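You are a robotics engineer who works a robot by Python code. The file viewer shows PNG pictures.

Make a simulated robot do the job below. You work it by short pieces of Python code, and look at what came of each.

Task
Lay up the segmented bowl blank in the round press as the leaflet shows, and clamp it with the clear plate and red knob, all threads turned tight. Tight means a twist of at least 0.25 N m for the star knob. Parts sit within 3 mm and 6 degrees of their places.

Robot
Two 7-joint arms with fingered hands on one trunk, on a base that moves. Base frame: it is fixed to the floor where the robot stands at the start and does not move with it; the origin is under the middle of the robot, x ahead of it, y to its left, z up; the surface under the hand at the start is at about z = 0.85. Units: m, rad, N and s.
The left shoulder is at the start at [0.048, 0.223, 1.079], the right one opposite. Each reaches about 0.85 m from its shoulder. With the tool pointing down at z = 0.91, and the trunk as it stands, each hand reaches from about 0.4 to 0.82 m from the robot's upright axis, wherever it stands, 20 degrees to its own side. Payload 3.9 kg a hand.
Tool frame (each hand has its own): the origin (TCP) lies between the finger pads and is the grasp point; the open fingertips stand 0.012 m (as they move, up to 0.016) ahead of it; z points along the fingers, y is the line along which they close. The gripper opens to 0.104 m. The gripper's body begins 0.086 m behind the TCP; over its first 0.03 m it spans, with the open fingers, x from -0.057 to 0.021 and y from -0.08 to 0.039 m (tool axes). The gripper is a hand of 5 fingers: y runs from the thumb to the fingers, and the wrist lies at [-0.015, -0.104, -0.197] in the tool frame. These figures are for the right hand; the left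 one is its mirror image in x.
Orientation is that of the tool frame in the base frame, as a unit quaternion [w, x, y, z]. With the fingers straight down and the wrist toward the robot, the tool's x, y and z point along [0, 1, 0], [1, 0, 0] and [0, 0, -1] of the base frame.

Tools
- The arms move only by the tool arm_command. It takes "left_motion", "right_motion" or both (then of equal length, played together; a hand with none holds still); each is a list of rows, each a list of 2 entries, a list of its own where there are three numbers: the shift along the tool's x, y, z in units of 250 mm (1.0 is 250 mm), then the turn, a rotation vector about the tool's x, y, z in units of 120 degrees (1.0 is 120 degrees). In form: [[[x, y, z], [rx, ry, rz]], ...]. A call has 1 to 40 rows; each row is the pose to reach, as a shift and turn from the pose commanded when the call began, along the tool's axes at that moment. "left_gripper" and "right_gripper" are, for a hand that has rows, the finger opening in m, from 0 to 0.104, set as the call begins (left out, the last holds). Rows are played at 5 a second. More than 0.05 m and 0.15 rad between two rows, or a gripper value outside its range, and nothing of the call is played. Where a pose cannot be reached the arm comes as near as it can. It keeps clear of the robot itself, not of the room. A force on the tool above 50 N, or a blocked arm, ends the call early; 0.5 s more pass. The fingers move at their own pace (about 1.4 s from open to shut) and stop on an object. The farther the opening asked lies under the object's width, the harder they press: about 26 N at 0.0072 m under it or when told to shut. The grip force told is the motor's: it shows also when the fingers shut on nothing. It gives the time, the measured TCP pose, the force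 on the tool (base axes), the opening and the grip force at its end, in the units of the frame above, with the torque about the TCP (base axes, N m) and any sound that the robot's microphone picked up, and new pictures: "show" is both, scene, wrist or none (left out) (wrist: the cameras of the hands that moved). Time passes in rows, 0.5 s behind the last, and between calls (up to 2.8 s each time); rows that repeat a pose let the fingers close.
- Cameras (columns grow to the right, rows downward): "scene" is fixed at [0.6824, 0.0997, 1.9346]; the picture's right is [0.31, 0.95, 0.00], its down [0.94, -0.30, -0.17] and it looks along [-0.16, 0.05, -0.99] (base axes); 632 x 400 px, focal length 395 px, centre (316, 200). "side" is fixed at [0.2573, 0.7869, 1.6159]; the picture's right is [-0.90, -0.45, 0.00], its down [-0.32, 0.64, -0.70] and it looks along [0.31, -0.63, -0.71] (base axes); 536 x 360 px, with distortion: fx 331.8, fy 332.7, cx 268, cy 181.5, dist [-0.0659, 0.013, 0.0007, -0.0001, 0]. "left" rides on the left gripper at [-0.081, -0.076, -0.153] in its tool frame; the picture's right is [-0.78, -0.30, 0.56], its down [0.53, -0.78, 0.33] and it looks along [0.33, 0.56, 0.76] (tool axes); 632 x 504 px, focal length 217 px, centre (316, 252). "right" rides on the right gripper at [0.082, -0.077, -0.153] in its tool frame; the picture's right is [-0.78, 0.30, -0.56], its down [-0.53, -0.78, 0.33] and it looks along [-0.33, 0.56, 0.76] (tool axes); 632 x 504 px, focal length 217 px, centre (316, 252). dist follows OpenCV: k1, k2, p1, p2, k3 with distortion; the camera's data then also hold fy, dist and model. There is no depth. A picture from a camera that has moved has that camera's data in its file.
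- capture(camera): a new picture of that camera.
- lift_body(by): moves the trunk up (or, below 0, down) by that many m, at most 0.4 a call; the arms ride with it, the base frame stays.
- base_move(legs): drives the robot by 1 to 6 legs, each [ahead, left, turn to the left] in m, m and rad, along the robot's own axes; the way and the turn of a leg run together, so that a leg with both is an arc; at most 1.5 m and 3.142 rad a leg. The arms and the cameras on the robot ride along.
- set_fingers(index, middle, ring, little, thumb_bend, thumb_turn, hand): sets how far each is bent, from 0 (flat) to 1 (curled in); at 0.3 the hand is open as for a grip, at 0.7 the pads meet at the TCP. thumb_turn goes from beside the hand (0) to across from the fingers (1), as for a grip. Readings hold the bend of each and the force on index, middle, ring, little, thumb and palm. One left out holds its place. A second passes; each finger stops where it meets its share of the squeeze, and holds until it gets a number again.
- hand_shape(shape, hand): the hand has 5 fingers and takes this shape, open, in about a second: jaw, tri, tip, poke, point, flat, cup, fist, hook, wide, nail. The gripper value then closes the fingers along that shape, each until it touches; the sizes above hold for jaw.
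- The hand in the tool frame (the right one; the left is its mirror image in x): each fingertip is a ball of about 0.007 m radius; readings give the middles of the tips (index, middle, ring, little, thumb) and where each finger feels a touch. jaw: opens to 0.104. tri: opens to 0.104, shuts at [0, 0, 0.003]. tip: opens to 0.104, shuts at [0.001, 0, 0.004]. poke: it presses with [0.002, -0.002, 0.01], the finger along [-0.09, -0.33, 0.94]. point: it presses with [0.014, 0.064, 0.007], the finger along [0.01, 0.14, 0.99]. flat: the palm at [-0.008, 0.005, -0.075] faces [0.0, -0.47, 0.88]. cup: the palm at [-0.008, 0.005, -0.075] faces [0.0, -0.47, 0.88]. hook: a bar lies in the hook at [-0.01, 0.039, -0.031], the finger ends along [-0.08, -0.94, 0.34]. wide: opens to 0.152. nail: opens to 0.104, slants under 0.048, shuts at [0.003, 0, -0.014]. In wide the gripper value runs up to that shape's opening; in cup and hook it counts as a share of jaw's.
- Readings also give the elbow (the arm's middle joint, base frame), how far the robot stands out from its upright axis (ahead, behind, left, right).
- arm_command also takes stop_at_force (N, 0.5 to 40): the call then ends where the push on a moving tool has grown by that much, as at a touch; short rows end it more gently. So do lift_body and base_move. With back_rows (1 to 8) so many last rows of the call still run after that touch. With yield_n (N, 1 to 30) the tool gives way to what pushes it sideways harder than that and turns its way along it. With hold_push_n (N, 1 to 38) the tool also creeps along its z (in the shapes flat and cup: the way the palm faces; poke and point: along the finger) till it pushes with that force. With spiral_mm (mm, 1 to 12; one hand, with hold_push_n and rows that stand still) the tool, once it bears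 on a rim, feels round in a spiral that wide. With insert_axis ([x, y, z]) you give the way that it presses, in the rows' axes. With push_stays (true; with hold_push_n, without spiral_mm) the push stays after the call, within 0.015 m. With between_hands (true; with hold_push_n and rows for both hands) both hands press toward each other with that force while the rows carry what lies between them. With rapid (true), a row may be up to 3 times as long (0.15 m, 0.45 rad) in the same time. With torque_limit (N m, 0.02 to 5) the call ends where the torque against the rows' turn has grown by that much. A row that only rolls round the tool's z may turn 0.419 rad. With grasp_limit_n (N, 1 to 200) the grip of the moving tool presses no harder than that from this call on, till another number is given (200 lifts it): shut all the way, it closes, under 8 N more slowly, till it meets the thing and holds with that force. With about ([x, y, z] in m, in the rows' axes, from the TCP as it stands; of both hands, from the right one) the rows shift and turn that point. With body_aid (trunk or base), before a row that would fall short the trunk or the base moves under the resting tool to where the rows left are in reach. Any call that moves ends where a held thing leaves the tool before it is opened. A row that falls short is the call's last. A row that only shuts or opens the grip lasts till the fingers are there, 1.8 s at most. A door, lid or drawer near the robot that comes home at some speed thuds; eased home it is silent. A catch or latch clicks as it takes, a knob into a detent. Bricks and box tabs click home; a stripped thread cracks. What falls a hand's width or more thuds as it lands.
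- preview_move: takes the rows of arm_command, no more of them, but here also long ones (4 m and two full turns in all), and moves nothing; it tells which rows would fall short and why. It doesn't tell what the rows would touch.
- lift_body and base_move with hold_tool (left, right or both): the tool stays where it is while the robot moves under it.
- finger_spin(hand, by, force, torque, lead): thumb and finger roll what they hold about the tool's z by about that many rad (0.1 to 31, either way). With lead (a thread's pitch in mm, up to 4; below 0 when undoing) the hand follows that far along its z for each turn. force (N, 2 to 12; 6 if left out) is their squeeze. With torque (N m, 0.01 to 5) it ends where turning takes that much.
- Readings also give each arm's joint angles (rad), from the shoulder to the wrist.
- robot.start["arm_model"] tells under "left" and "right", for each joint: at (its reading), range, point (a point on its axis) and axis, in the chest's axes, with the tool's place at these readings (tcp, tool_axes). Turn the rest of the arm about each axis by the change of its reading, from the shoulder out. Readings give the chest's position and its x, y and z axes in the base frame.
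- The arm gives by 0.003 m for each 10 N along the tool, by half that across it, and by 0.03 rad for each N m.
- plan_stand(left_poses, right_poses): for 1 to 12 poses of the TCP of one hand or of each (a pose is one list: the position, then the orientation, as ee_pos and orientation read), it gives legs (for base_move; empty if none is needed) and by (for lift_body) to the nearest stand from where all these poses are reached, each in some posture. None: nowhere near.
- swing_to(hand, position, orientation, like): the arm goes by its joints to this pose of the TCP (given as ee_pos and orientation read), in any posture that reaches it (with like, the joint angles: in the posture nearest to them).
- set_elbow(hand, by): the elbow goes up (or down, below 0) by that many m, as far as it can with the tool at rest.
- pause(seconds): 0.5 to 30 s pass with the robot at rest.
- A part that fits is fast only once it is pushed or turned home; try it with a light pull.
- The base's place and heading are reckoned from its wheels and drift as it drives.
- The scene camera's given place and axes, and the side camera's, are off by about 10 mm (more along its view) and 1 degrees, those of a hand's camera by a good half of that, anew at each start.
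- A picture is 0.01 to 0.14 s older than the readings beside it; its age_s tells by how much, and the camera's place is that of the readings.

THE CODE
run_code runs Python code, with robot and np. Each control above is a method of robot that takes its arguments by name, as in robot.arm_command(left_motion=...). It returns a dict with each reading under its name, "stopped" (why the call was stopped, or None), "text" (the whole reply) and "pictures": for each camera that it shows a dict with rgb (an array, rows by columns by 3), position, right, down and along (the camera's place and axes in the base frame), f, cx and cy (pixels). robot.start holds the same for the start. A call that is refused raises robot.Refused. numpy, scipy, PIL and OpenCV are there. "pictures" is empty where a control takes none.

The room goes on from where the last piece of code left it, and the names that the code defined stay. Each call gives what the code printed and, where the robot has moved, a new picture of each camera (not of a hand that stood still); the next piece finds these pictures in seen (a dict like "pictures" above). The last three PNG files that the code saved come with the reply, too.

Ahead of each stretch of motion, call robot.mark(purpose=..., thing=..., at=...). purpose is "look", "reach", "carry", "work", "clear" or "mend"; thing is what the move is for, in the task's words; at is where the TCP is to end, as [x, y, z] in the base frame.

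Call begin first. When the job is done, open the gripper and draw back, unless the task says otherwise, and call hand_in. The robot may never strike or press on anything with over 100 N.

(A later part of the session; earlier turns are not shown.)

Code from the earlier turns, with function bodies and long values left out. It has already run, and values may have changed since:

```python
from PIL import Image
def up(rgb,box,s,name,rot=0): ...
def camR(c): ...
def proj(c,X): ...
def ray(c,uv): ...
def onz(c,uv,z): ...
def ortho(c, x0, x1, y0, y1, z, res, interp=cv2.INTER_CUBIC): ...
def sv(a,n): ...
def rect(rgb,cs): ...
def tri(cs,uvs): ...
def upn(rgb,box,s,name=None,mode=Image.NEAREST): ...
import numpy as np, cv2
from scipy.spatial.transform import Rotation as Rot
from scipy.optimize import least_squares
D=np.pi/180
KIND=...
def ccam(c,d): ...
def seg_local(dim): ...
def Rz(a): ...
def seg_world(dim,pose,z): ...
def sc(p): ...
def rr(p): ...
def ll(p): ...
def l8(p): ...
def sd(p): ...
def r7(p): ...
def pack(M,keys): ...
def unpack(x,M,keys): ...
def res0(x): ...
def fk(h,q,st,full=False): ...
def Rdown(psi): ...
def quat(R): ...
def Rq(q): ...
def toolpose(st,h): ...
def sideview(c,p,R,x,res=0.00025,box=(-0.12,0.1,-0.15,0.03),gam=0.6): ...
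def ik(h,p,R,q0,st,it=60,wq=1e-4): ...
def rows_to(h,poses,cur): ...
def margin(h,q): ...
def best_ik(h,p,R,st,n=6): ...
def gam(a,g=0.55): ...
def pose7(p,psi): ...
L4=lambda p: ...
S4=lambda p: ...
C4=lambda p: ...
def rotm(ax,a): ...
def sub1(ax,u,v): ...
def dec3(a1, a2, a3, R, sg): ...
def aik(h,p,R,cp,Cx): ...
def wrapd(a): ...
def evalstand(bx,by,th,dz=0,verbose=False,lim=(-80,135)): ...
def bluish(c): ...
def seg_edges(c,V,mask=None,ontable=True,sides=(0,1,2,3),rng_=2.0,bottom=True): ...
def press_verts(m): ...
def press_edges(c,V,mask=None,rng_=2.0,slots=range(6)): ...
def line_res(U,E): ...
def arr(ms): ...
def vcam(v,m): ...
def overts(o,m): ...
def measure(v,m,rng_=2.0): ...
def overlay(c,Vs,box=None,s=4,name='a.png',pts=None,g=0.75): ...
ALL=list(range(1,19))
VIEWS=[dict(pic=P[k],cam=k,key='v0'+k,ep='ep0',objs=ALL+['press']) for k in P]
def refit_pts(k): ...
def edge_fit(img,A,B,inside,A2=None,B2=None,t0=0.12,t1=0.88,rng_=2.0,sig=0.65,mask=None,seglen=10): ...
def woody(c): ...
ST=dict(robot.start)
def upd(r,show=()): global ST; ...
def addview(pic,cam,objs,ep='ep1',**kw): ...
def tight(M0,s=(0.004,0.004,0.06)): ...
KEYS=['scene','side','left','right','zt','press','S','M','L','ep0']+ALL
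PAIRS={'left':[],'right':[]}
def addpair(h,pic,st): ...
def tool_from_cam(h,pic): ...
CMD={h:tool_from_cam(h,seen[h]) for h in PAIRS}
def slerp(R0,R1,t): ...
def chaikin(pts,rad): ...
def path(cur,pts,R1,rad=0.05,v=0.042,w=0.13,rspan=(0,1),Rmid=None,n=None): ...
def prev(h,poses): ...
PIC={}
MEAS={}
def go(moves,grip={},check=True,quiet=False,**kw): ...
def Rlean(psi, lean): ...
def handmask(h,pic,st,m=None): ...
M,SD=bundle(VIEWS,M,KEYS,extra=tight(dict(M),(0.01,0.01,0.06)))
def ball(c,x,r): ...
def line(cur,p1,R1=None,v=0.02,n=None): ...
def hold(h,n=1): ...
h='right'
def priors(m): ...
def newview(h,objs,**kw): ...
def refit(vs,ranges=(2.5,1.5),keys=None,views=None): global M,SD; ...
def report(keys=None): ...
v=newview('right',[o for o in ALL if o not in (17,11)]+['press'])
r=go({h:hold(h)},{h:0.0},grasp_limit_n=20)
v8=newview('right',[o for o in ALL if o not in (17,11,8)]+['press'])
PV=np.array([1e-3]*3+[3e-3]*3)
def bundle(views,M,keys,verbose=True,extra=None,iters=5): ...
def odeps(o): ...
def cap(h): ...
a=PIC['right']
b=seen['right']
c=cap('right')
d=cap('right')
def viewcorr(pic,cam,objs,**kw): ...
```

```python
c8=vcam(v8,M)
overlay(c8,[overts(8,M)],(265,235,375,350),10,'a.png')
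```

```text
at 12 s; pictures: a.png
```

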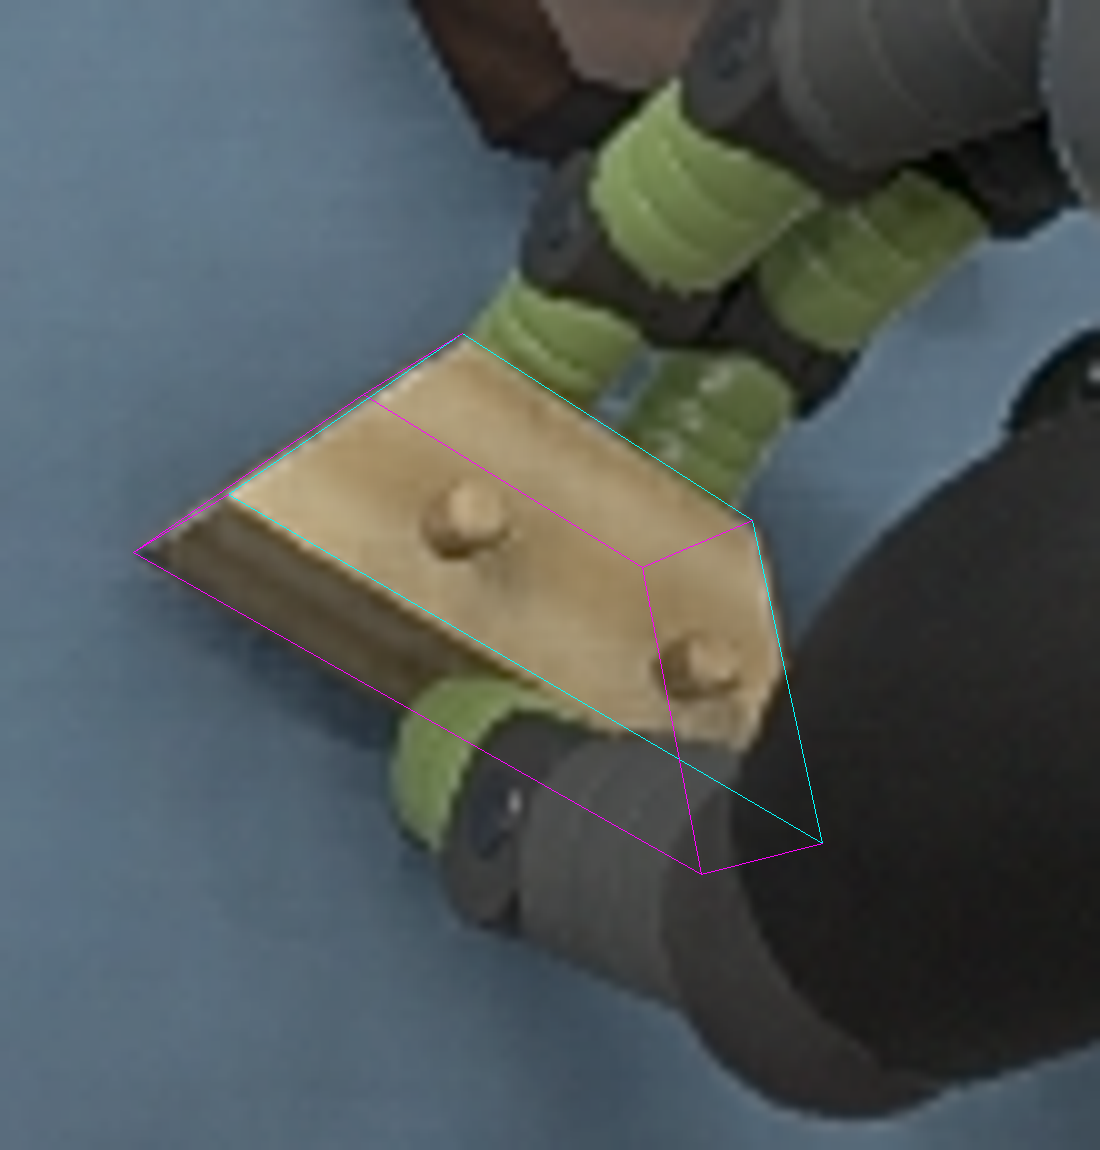

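```python
def polymask(h,poly,shape=(504,632)):
    poly=np.array(poly,float)
    if h=='left': poly[:,0]=632-poly[:,0]; poly+=LSHIFT
    mk=np.zeros(shape,np.uint8); cv2.fillPoly(mk,[np.round(poly).astype(np.int32)],1); return mk>0
LSHIFT=np.zeros(2)
THUMB=[(303,306),(308,302),(320,302),(325,307),(339,308),(343,300),(348,291),(357,281),(375,271),(632,271),(632,504),(470,504),(455,400),(405,335),(345,349),(303,322)]
FING=[(311,268),(316,256),(324,247),(335,232),(372,214),(400,205),(440,235),(530,295),(400,290),(365,260),(352,268),(340,288)]
def vtool(h,c):
    """tool pose implied by a corrected camera"""
    a=np.mean(PAIRS[h],0); Rc=camR(c).T@Rot.from_rotvec(M[h][3:]).as_matrix().T; pc_=c['position']-Rc@M[h][:3]
    R=Rc@Rot.from_rotvec(a[3:]).as_matrix(); return pc_-R@a[:3],R
def fit_piece(h,c,k,p0,R0,sig,mask,ranges=(3,1.5,1.5),ontable=False):
    """6-dof fit of piece k about its centre; sig: priors in piece axes (u,v,z,ru,rv,rz)"""
    dim=M[KIND[k][0]]; Vl=seg_local(dim); ctr=np.array([0,0,dim[2]/2]); sig=np.array(sig); x=np.zeros(6)
    def pose(x):
        R=R0@Rot.from_rotvec(x[3:]).as_matrix(); return p0+R0@(x[:3]+ctr)-R@ctr,R
    def V(x): p,R=pose(x); return Vl@R.T+p
    for r_ in ranges:
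        ms=seg_edges(c,V(x),mask,ontable=ontable,rng_=r_)
        if len(ms)<3: print('few edges',len(ms)); return pose(x)+(x,None,None)
        E=arr(ms)
        def f(x):
            r=line_res(proj(c,V(x)),E); return np.r_[np.sign(r)*2*np.sqrt(np.log1p((r/2)**2)),x/sig]
        s=least_squares(f,x,x_scale=sig); x=s.x
    sd_=np.sqrt(np.diag(np.linalg.inv(s.jac.T@s.jac))); res=line_res(proj(c,V(x)),E)*E[3]
    print('piece fit n',len(res),'rms px %.2f'%np.sqrt((res**2).mean()),'d mm',(x[:3]*1e3).round(2),'deg',(x[3:]/D).round(2),'sd',(sd_[:3]*1e3).round(2),(sd_[3:]/D).round(2))
    return pose(x)+(x,E,V(x))
HELD={}
def set_held(h,k,c,p,R):
    pt,Rt=vtool(h,c); HELD[h]=(k,Rt.T@(p-pt),Rt.T@R)
    print('held',k,'origin in tool mm',(HELD[h][1]*1e3).round(1))
p,R,x,E,V=fit_piece('right',c8,8,np.r_[M[8][:2],M['zt']],Rz(M[8][2]),[3e-3,3e-3,2e-4,0.005,0.005,0.1],polymask('right',THUMB))
fit_piece('right',c8,8,np.r_[M[8][:2],M['zt']],Rz(M[8][2]),[3e-3,3e-3,1e-3,0.05,0.05,0.1],polymask('right',THUMB))
set_held('right',8,c8,p,R)
overlay(c8,[V],(265,235,375,350),8,'a.png',E[2])
C={w['cam']:vcam(w,M) for w in VIEWS[:4]}
print('rod top',tri([C['left'],C['side'],C['scene']],[l8((765,300)),sd((597,620)),sc((945,193))]))
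overlay(c8,[overts('press',M)],(235,25,375,175),8,'b.png')
```

```text
piece fit n 9 rms px 0.18 d mm [0.69 0.03 0.  ] deg [ 0.    0.16 -0.84] sd [0.2  0.21 0.2 ] [0.28 0.27 0.6 ]
piece fit n 9 rms px 0.08 d mm [ 0.45  0.27 -0.31] deg [-0.32  1.52 -1.32] sd [0.55 0.65 0.81] [1.84 0.74 1.01]
held 8 origin in tool mm [-0.3 -1.1 13.4]
rod top [0.5067 0.2597 0.9595]
at 12 s; pictures: a.png, b.png
```

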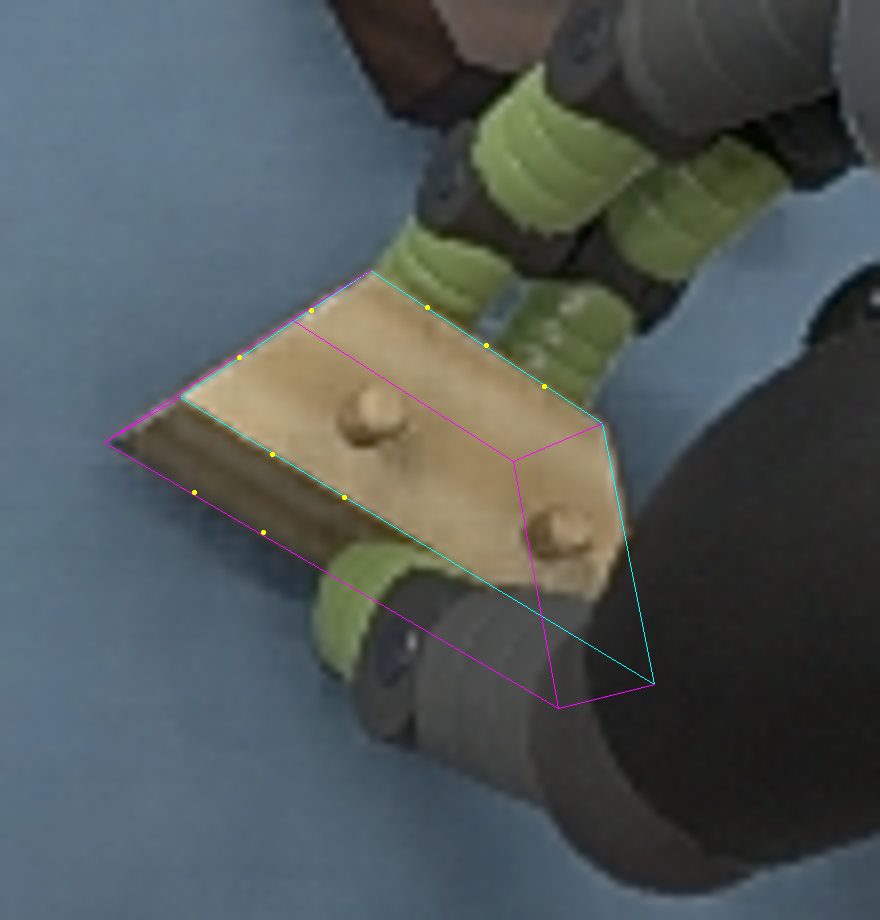

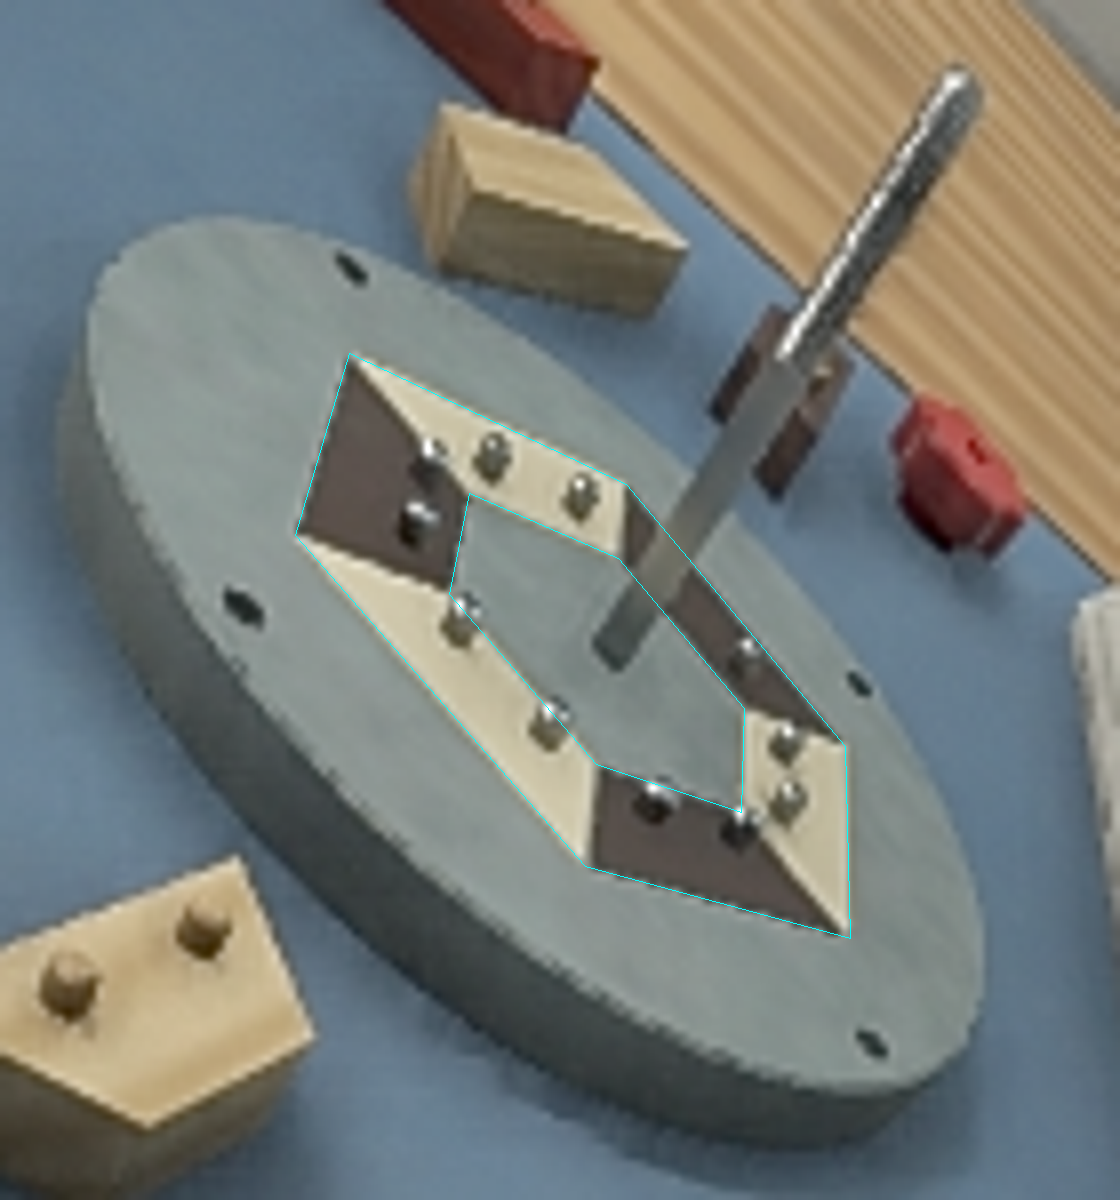

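```python
pt,Rt=vtool('right',c8); o=(c8['position']-pt)@Rt
for nm,uv,xs in (('PIP',(338.5,239.5),(0.016,0.018,0.02)),('DIP',(320.5,257.5),(0.014,0.016)),('thumb IP',(314.5,316),(0.009,0.011))):
    d=ray(c8,np.array(uv))@Rt
    print(nm,[((o+d*(x-o[0])/d[0])*1e3).round(1) for x in xs])
AP={'S':0.044,'M':0.053,'L':0.062}; LV={'S':0,'M':1,'L':2}; TH=0.0174
def slot_pose(k,phi,dr=0,dz=0,m=None):
    m=m or M; pr=m['press']; s=KIND[k][0]; a=phi*D+pr[2]; r=AP[s]+dr
    return np.array([pr[0]+r*np.cos(a),pr[1]+r*np.sin(a),m['zt'][0]+pr[3]+LV[s]*TH+dz]),Rz(a)
def tool_for(h,pose):
    k,p,R=HELD[h]; Rt=pose[1]@R.T; return pose[0]-Rt@p,Rt
def held_world(h,tool):
    k,p,R=HELD[h]; return tool[0]+tool[1]@p,tool[1]@R
CMD[h]=vtool(h,c8)
pA,RA=tool_for(h,slot_pose(8,240,0.008,0.014)); pB,_=tool_for(h,slot_pose(8,240,0.04,0.05))
ps=path(CMD[h],[np.r_[CMD[h][0][:2],0.925],pB,pA],RA,rad=0.04,v=0.035,rspan=(0.12,0.85))
print(len(ps),prev(h,ps),pA)
```

```text
PIP [array([ 16. ,  34.9, -32.4]), array([ 18. ,  31.7, -36.1]), array([ 20. ,  28.4, -39.7])]
DIP [array([14. , 27.1, -6.4]), array([ 16. ,  24.2, -10.6])]
thumb IP [array([  9. , -29.7, -20.4]), array([ 11., -31., -24.])]
11 every row is in reach [0.4812 0.2149 0.8953]
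at 12 s; pictures: scene, side
```

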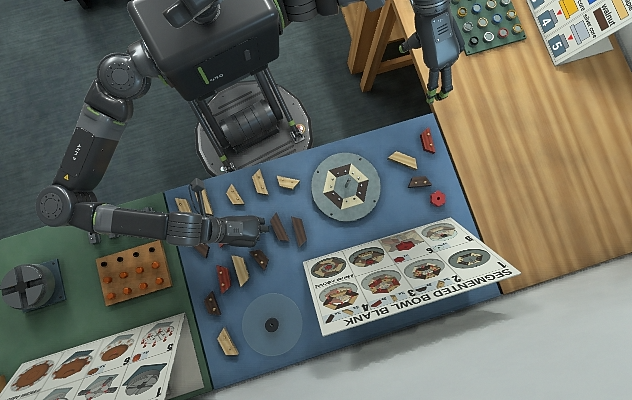

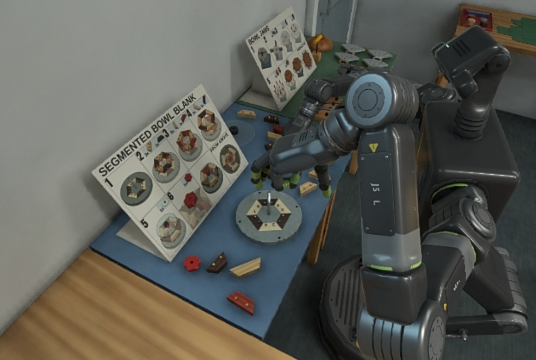

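```python
robot.mark(purpose='carry',thing='ring 1 maple segment',at=[float(x) for x in tool_for(h,slot_pose(8,240))[0]])
r=go({h:ps}); print(r['right_finger forces'],r['right_fingertips'],r['right_touch'])
```

```text
right rows 11 t 14.5 at [0.4797 0.2144 0.8968] err mm [-1.6 -0.4  1.4] rot [-0.02 -0.32  0.38] F [-0.6, -0.1, -0.5] M [0.02, -0.02, -0.01] w 0.0195 19.8
[9.5, 10.6, 0.1, 0.0, 19.4, 0.0] [[0.0076, 0.0158, 0.0043], [-0.0096, 0.0168, 0.0043], [-0.0251, -0.0033, -0.0655], [-0.0371, -0.0066, -0.0706], [-0.0007, -0.0191, 0.0031]] [[0.0078, 0.012, 0.0039], [-0.0105, 0.0117, 0.004], None, None, [-0.0013, -0.0139, 0.0029]]
at 14 s; pictures: scene, right, side
```

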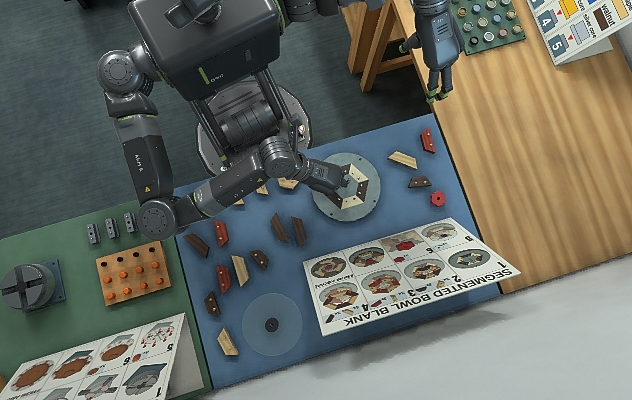

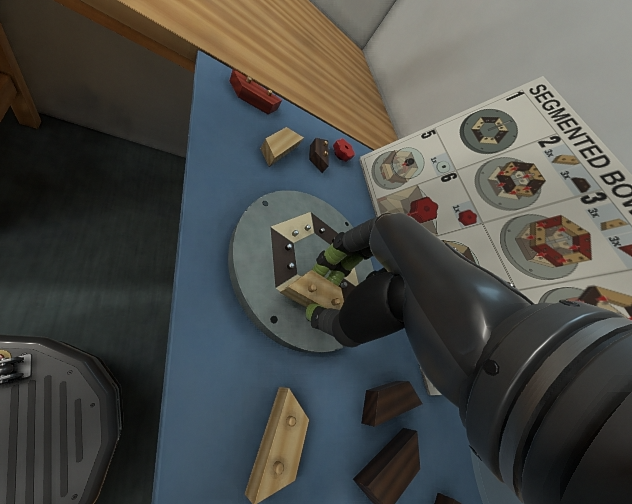

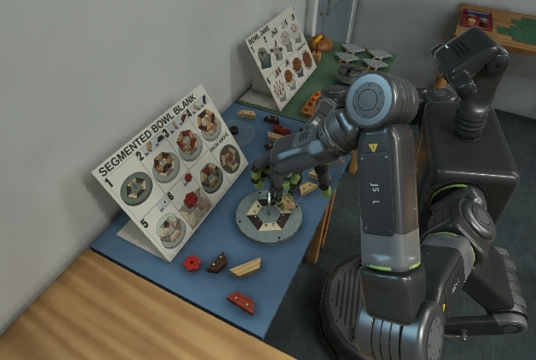

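```python
SEGLEN=10
_edge_fit=edge_fit
def edge_fit(*a,**k):
    k.setdefault('seglen',SEGLEN); return _edge_fit(*a,**k)
_fit_piece=fit_piece
def fit_piece(*a,**k):
    global SEGLEN
    SEGLEN=5
    try: return _fit_piece(*a,**k)
    finally: SEGLEN=10
def hullmask(c,V,grow=2):
    U=proj(c,V); mk=np.zeros((504,632),np.uint8); cv2.fillConvexPoly(mk,cv2.convexHull(np.round(U-0.5).astype(np.int32)),1)
    return cv2.dilate(mk,np.ones((2*grow+1,2*grow+1),np.uint8))>0
def piece_V(k,pose): return seg_local(M[KIND[k][0]])@pose[1].T+pose[0]
ONTABLE=[k for k in ALL if k!=8]
def envmask(h,pic):
    mk=handmask(h,pic,ST)|polymask(h,THUMB)|polymask(h,FING)
    if HELD.get(h):
        c=ccam(pic,M[h]); mk|=hullmask(c,piece_V(HELD[h][0],held_world(h,vtool(h,c))))
    return mk
print(PIC[h]['position'],seen[h]['position'])
PIC[h]=cap(h)
v=addview(PIC[h],h,ONTABLE+['press'],mask=envmask(h,PIC[h])); M[v['key']]=np.zeros(6); KEYS.append(v['key'])
refit([v],(4,2,1.5)); report(); print((M[v['key']]*1e3).round(2))
c=vcam(v,M); T=vtool(h,c); pw=held_world(h,T)
p,R,x,E,V=fit_piece(h,c,8,*pw,[1e-3,1e-3,5e-4,0.02,0.02,0.03],polymask(h,THUMB))
sp=slot_pose(8,240); print('piece vs slot (u,v,z) mm',((p-sp[0])@sp[1]*1e3).round(2),(Rot.from_matrix(sp[1].T@R).as_rotvec()/D).round(2))
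overlay(c,[V,overts('press',M)],(220,180,390,360),7,'a.png',np.vstack([E[2],v['E']['press'][2]]))
upn(gam(seen['scene']['rgb']),(300,140,390,230),10,'b.png',Image.BICUBIC)
upn(gam(seen['side']['rgb']),(230,140,320,250),10,'c.png',Image.BICUBIC)
```

```text
[0.3658 0.1755 1.0433] [0.3658 0.1755 1.0433]
n 1400 median px 0.073 rms 0.172
left [ 0.0026 -0.0045 -0.0004  0.0045  0.0011 -0.0067] [0.0017 0.0014 0.0015 0.0027 0.0025 0.003 ]
right [-0.0016 -0.0019 -0.009  -0.0075 -0.0101  0.0047] [0.0009 0.001  0.001  0.0021 0.0017 0.0024]
zt [0.8503] [0.0005]
press [ 0.5071  0.2591 -0.0003  0.0176  0.0658  0.0359  0.096 ] [0.0011 0.001  0.003  0.0001 0.0002 0.0001 0.01  ]
S [0.0651 0.026  0.0173] [0.0002 0.0001 0.0001]
M [0.0756 0.026  0.0172] [0.0002 0.0001 0.0001]
L [0.0859 0.026  0.0174] [0.0002 0.0001 0.0001]
ep0 [0.002  0.0002 0.0003] [0.0012 0.0013 0.0021]
[('v0scene', 101, 0.11), ('v0right', 124, 0.08), ('v0left', 150, 0.08), ('v0side', 80, 0.12), ('v4right', 154, 0.08), ('v5left', 92, 0.07), ('v6right', 211, 0.05), ('v7right', 196, 0.06), ('v8right', 190, 0.07), ('v9right', 102, 0.09)]
[-0.48 -0.73  1.13 -1.3   0.45 -0.22]
piece fit n 13 rms px 0.36 d mm [ 0.18  0.56 -0.08] deg [-0.55  0.8   1.48] sd [0.31 0.38 0.44] [0.94 0.61 0.64]
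piece vs slot (u,v,z) mm [ 7.49 -0.86 14.51] [-0.22  0.89  1.71]
at 14 s; pictures: a.png, b.png, c.png
```

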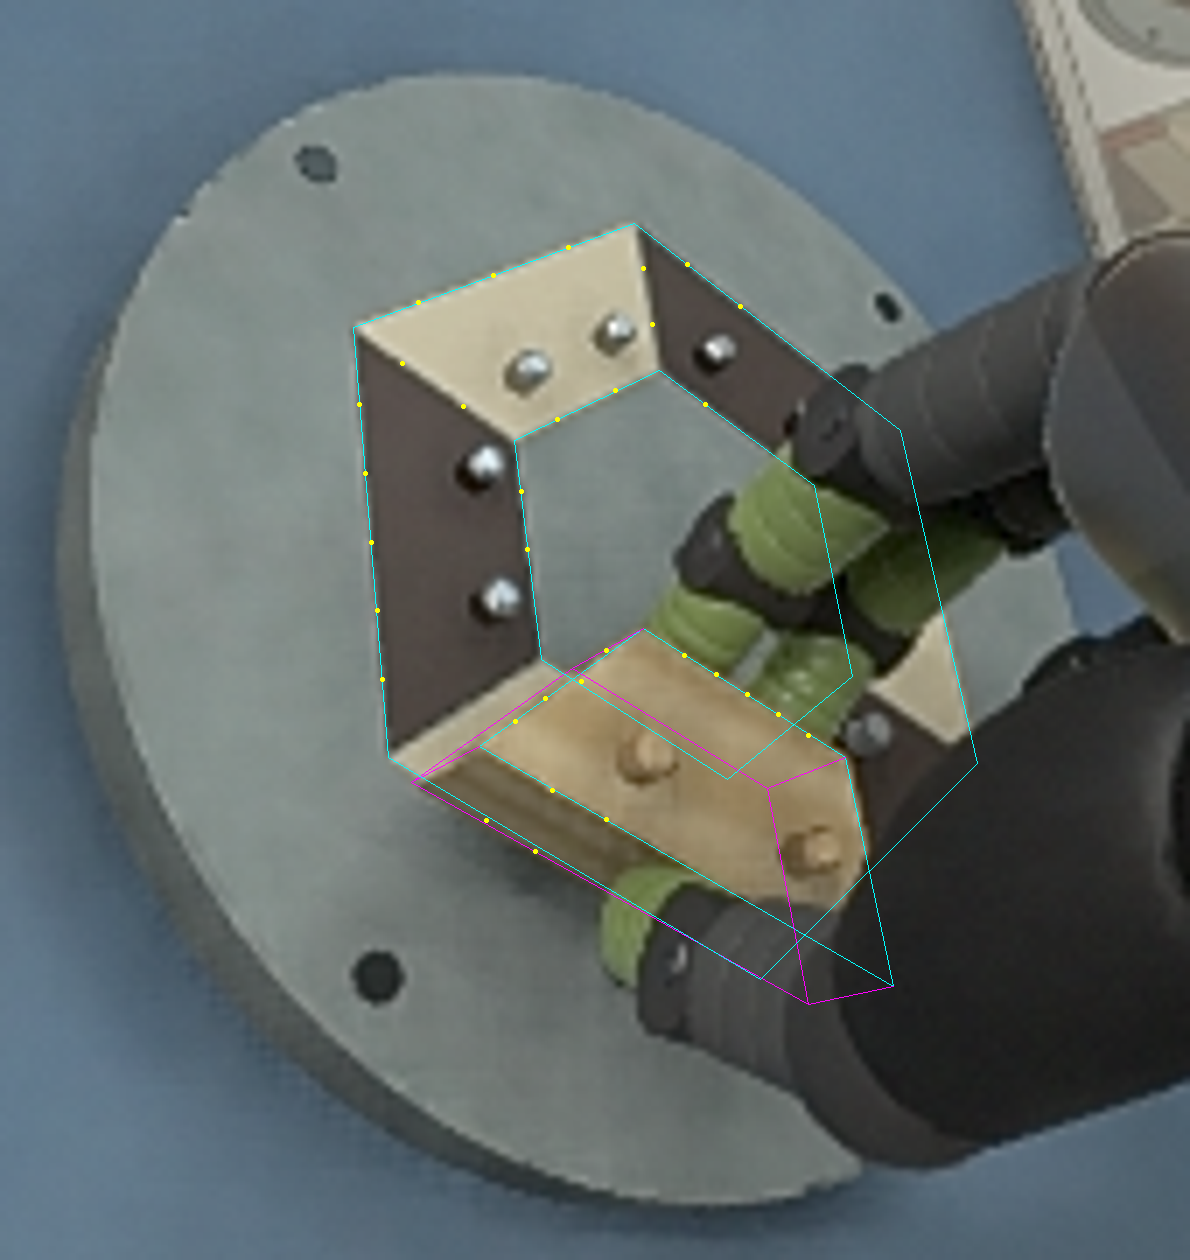

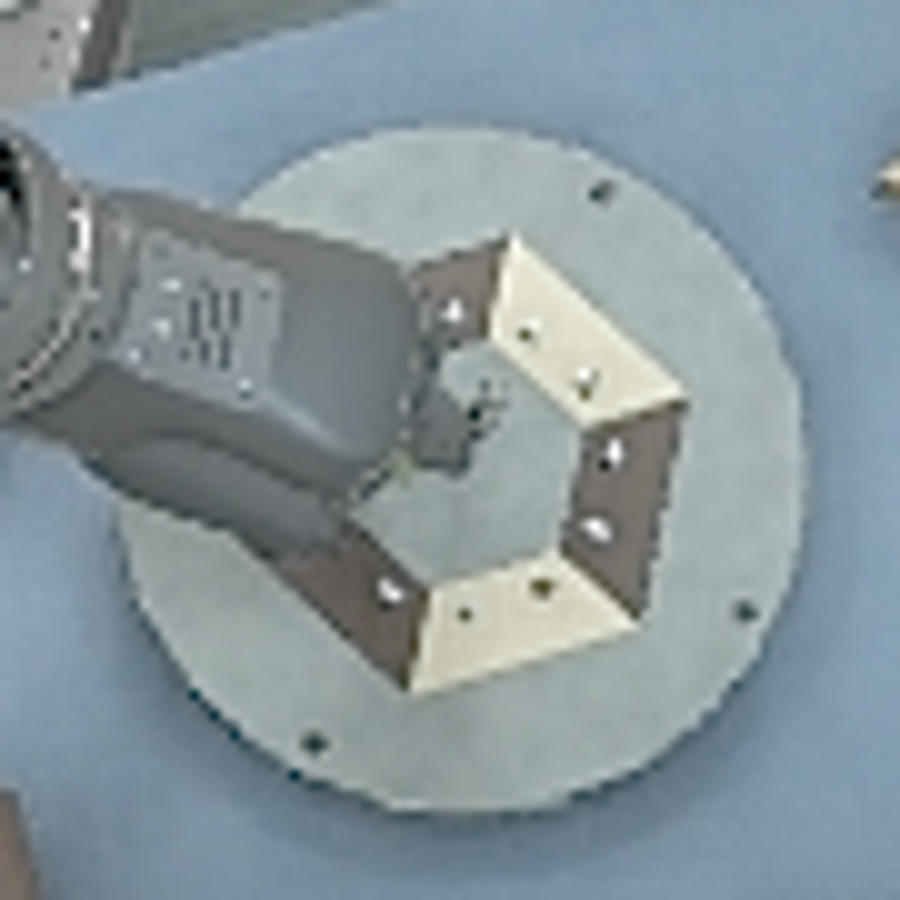

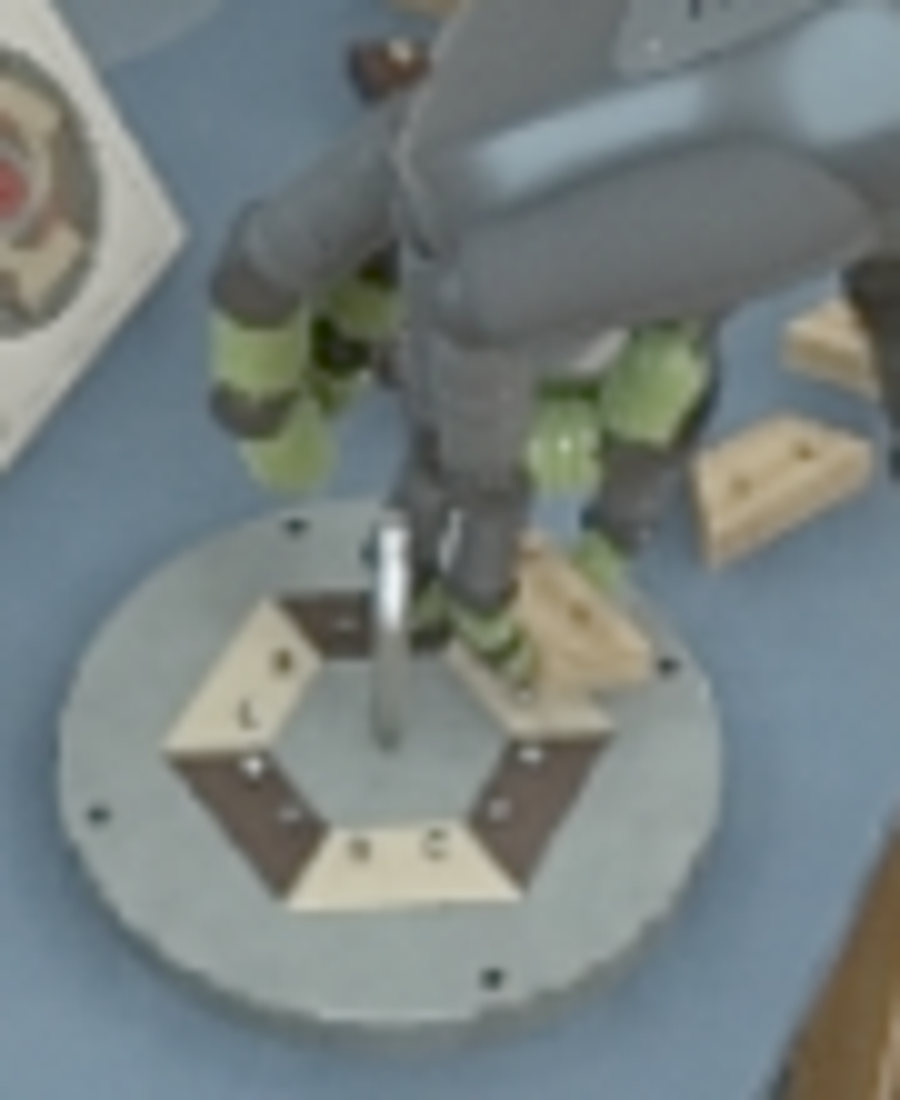

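```python
set_held(h,8,c,p,R); CMD[h]=T
pA,RA=tool_for(h,slot_pose(8,240,0,0.0095)); pE,_=tool_for(h,slot_pose(8,240,0,-0.001))
ps=path(CMD[h],[pA],RA,v=0.004)+line((pA,RA),pE,v=0.002)
r=go({h:ps},stop_at_force=4); print(r['right_finger forces'])
def locate(h,objs=None,pic=None,**kw):
    pic=pic or cap(h); PIC[h]=pic
    v=dict(pic=pic,cam=h,key='tmp',ep='ep1',objs=objs or ONTABLE+['press'],mask=envmask(h,pic),**kw); m=dict(M); m['tmp']=np.zeros(6)
    for r_ in (4,2,1.5):
        measure(v,m,r_); m,sd_=bundle([v],m,['tmp'],verbose=False,iters=3)
    rr_=np.concatenate(list(v['r'].values()))
    print('cam fit n',len(rr_),'press',len(v['r'].get('press',[])),'med px %.2f'%np.median(np.abs(rr_)),'corr',(m['tmp']*1e3).round(1),'sd',(sd_['tmp'][:3]*1e3).round(2))
    v['corr']=m['tmp']; return vcam(v,m),v
def check_held(h,phi,c,sig=(1e-3,1e-3,7e-4,0.02,0.02,0.03),name='a.png',v=None):
    k=HELD[h][0]; T=vtool(h,c); pw=held_world(h,T)
    p,R,x,E,V=fit_piece(h,c,k,*pw,sig,polymask(h,THUMB),ranges=(2.5,1.5,1.0))
    sp=slot_pose(k,phi); print('piece vs slot (u,v,z) mm',((p-sp[0])@sp[1]*1e3).round(2),(Rot.from_matrix(sp[1].T@R).as_rotvec()/D).round(2))
    if name and V is not None: overlay(c,[V]+([overts(o,M) for o in v['E'] if o=='press' or isinstance(o,str)] if v else []),(220,190,400,360) if h=='right' else (232,190,412,360),6,name,E[2])
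    return p,R,T
c,v=locate(h); p,R,T=check_held(h,240,c,v=v)
```

```text
held 8 origin in tool mm [-0.7 -1.1 13.5]
STOPPED: stopped in row 13 (right hand): the force on the tool changed by as much as was asked; the commanded pose now lies on the row's line, as far along as the tool got
right rows 13 t 18.0 at [0.4852 0.2208 0.8816] err mm [ 0.7 -0.8  1.2] rot [ 0.64  0.65 -0.87] F [2.8, -2.7, 1.3] M [0.12, 0.16, -0.24] w 0.0191 19.7
[9.2, 16.2, 0.1, 0.0, 19.9, 0.0]
cam fit n 95 press 21 med px 0.07 corr [-0.2 -0.3  0.9  1.1  2.1 -2.4] sd [0.16 0.17 0.06]
piece fit n 13 rms px 0.38 d mm [ 0.27 -0.43  0.24] deg [ 1.4   0.67 -0.77] sd [0.38 0.33 0.54] [0.69 0.72 0.68]
piece vs slot (u,v,z) mm [-0.64  0.94  0.12] [ 0.68  0.95 -1.55]
at 18 s; pictures: scene, right, side, a.png
```

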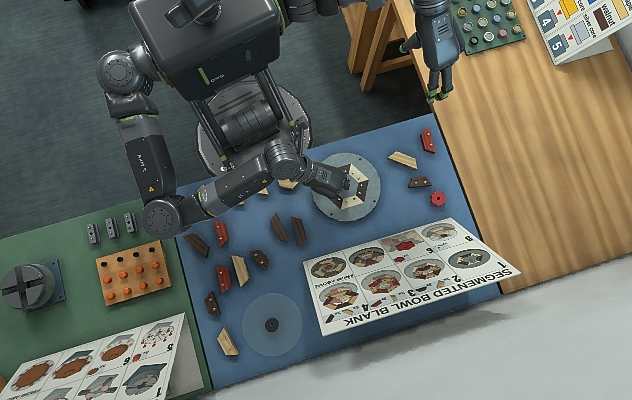

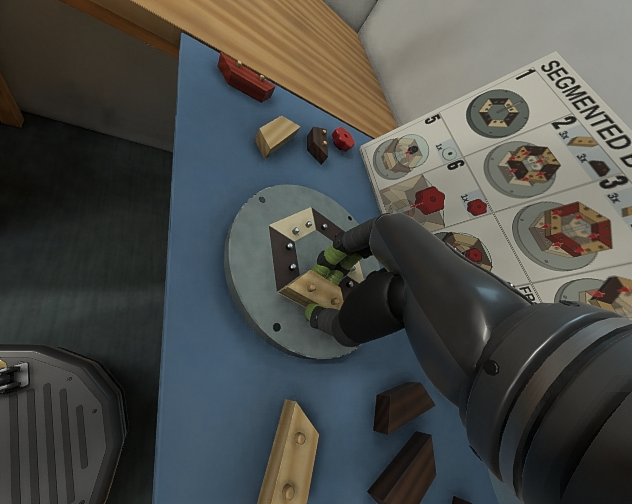

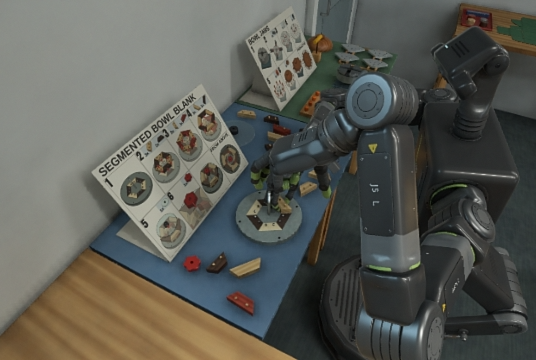

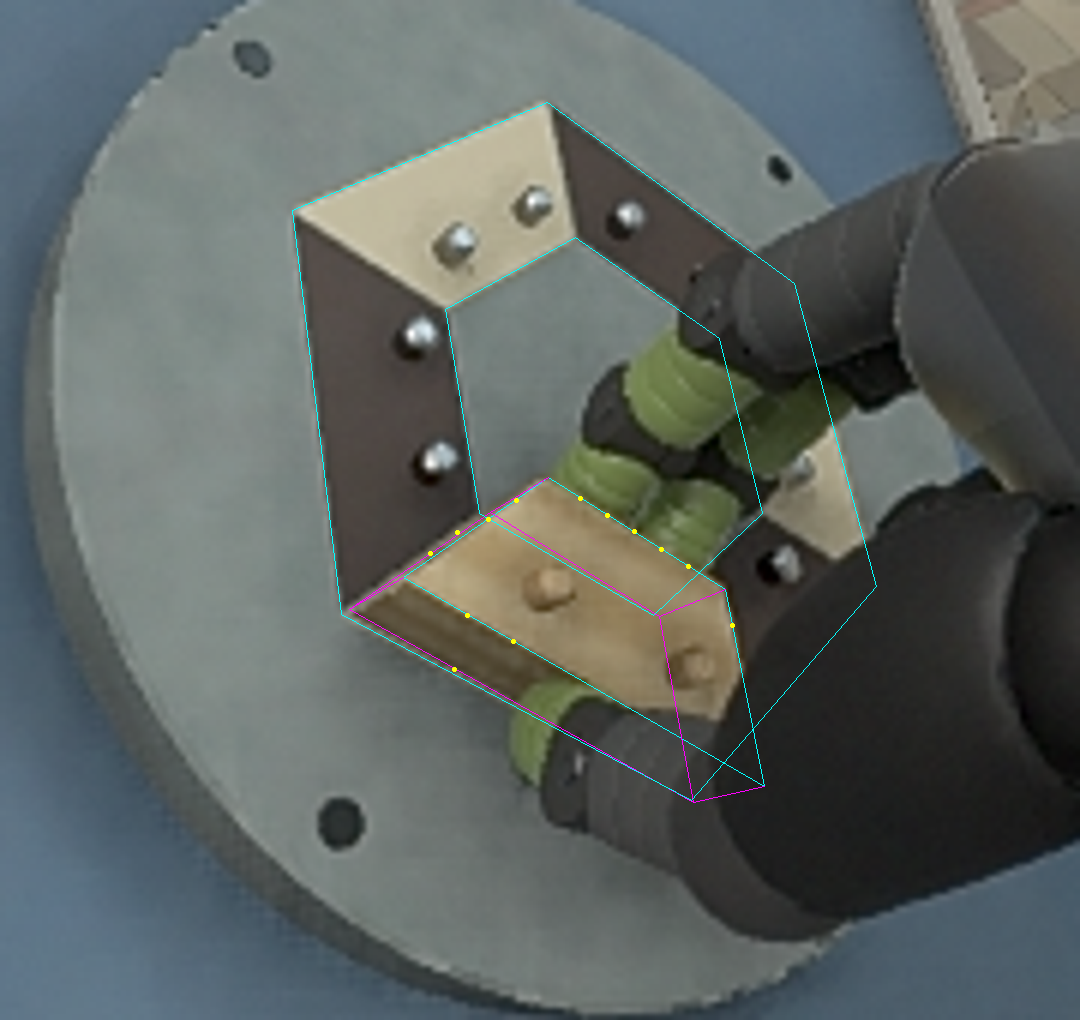

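```python
cl=cap('left')
upn(gam(cl['rgb']),(420,170,560,300),8,'a.png',Image.BICUBIC)
upn(gam(seen['scene']['rgb']),(300,140,390,230),10,'b.png',Image.BICUBIC)
upn(gam(seen['side']['rgb']),(230,140,320,250),10,'c.png',Image.BICUBIC)
print(ST['right_touch'],ST['right_fingertips'])
print('rod in tool',((np.r_[M['press'][:2],0.9595]-T[0])@T[1]*1e3).round(1),((np.r_[M['press'][:2],0.92]-T[0])@T[1]*1e3).round(1))
```

```text
[[0.0081, 0.0119, 0.0038], [-0.0077, 0.0133, 0.0037], None, None, [-0.0001, -0.0143, 0.0025]] [[0.0076, 0.0158, 0.0043], [-0.0083, 0.0156, 0.0045], [-0.0251, -0.0033, -0.0655], [-0.0371, -0.0066, -0.0706], [0.0002, -0.0187, 0.0034]]
rod in tool [  1.7  48.4 -74.9] [  1.4  45.6 -35.5]
at 18 s; pictures: a.png, b.png, c.png
```

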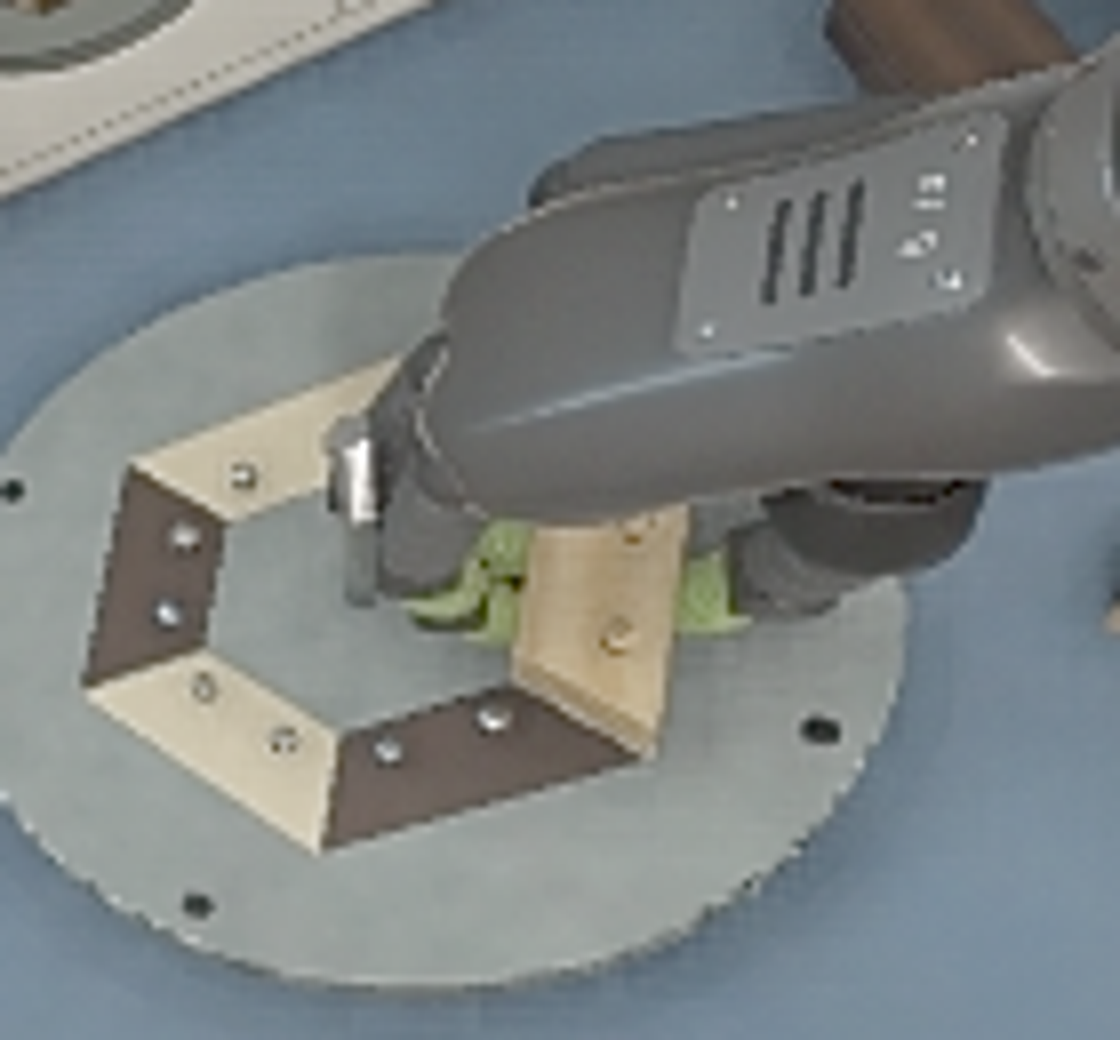

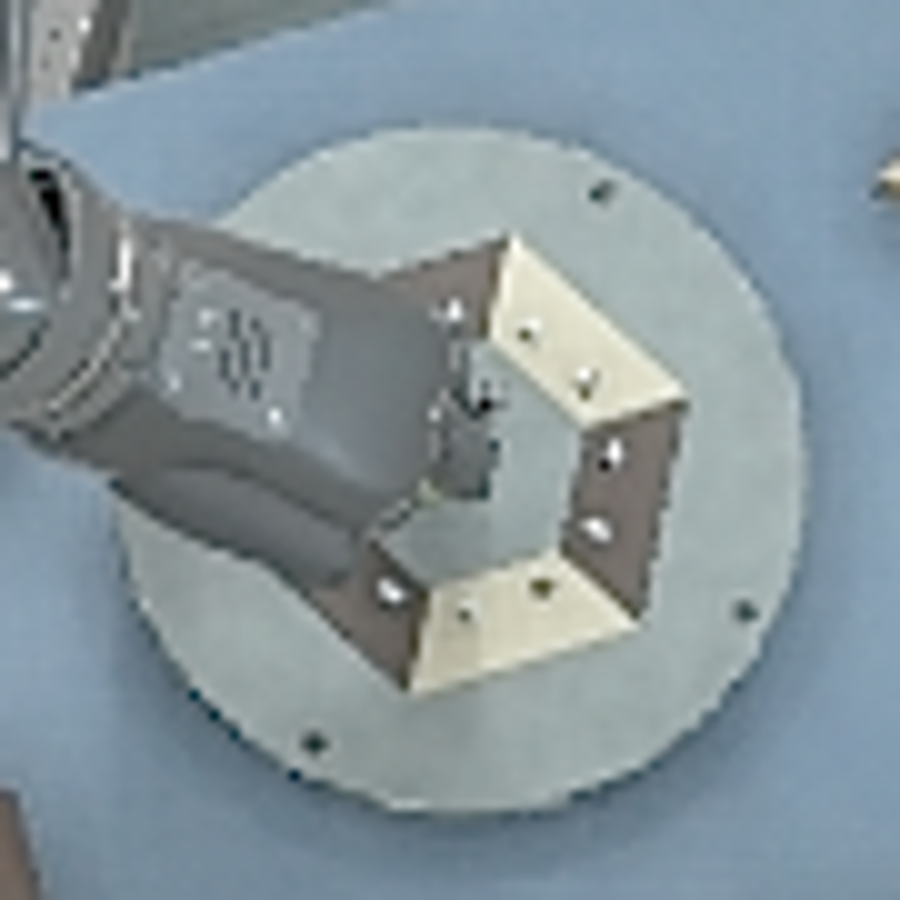

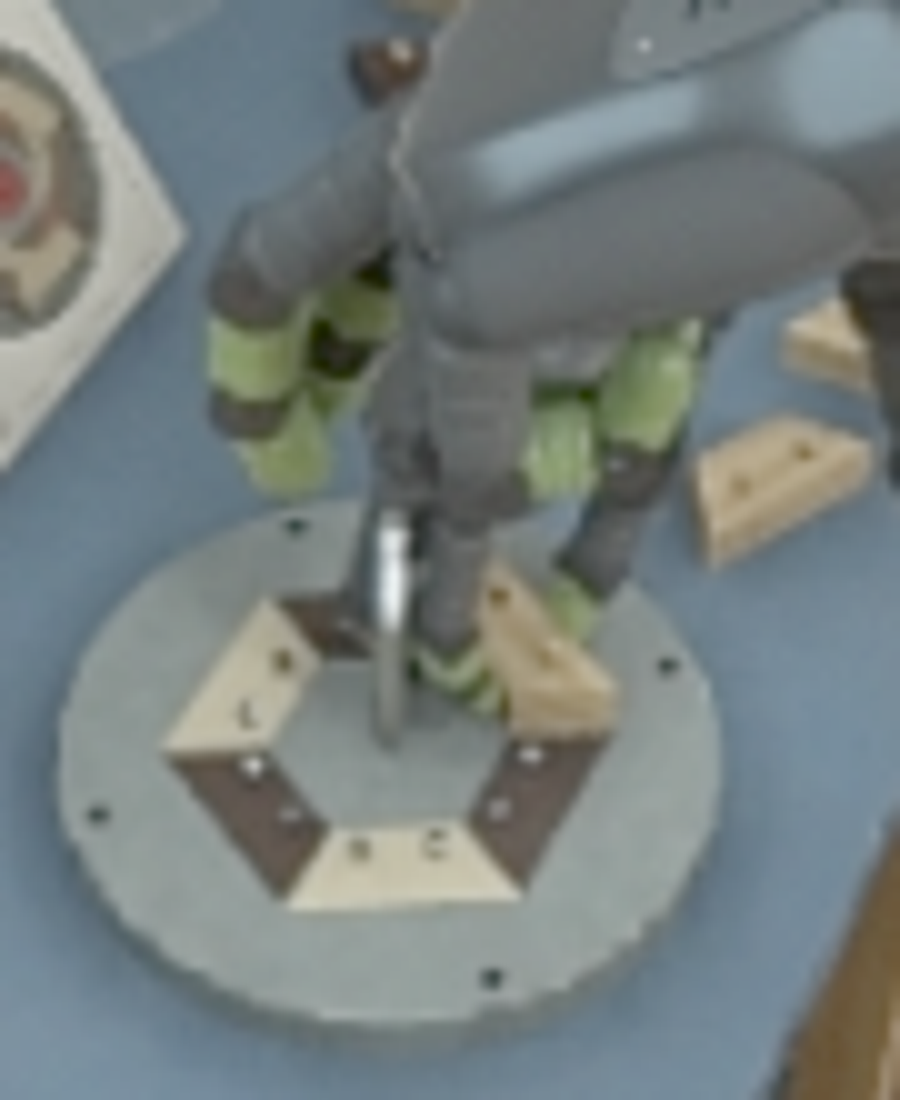

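```python
CMD[h]=T
robot.mark(purpose='work',thing='ring 1 maple segment',at=[float(x) for x in T[0]])
ps=line(T,T[0]+[0,0,-0.003]+T[1]@[-0.0007,0,0],v=0.0012)
r=go({h:ps},stop_at_force=9); print(r['right_finger forces'])
c,v=locate(h); p,R,T=check_held(h,240,c,v=v); print(T[0])
```

```text
right rows 5 t 19.5 at [0.4854 0.2209 0.8812] err mm [-1.3 -0.3  2.9] rot [-0.08  0.03 -0.03] F [2.1, -1.8, 6.4] M [0.11, 0.15, -0.26] w 0.0191 19.9
[9.2, 16.4, 0.1, 0.1, 20.6, 0.0]
cam fit n 96 press 21 med px 0.09 corr [-0.2  0.5  0.7  4.4  2.3  1.4] sd [0.16 0.17 0.06]
piece fit n 12 rms px 0.12 d mm [-0.07 -0.35  0.32] deg [ 1.02 -0.16  0.27] sd [0.4  0.34 0.56] [0.72 0.69 0.69]
piece vs slot (u,v,z) mm [-0.81  0.97 -0.2 ] [ 0.3   0.34 -0.5 ]
[0.486  0.2215 0.8809]
at 20 s; pictures: scene, side, a.png
```

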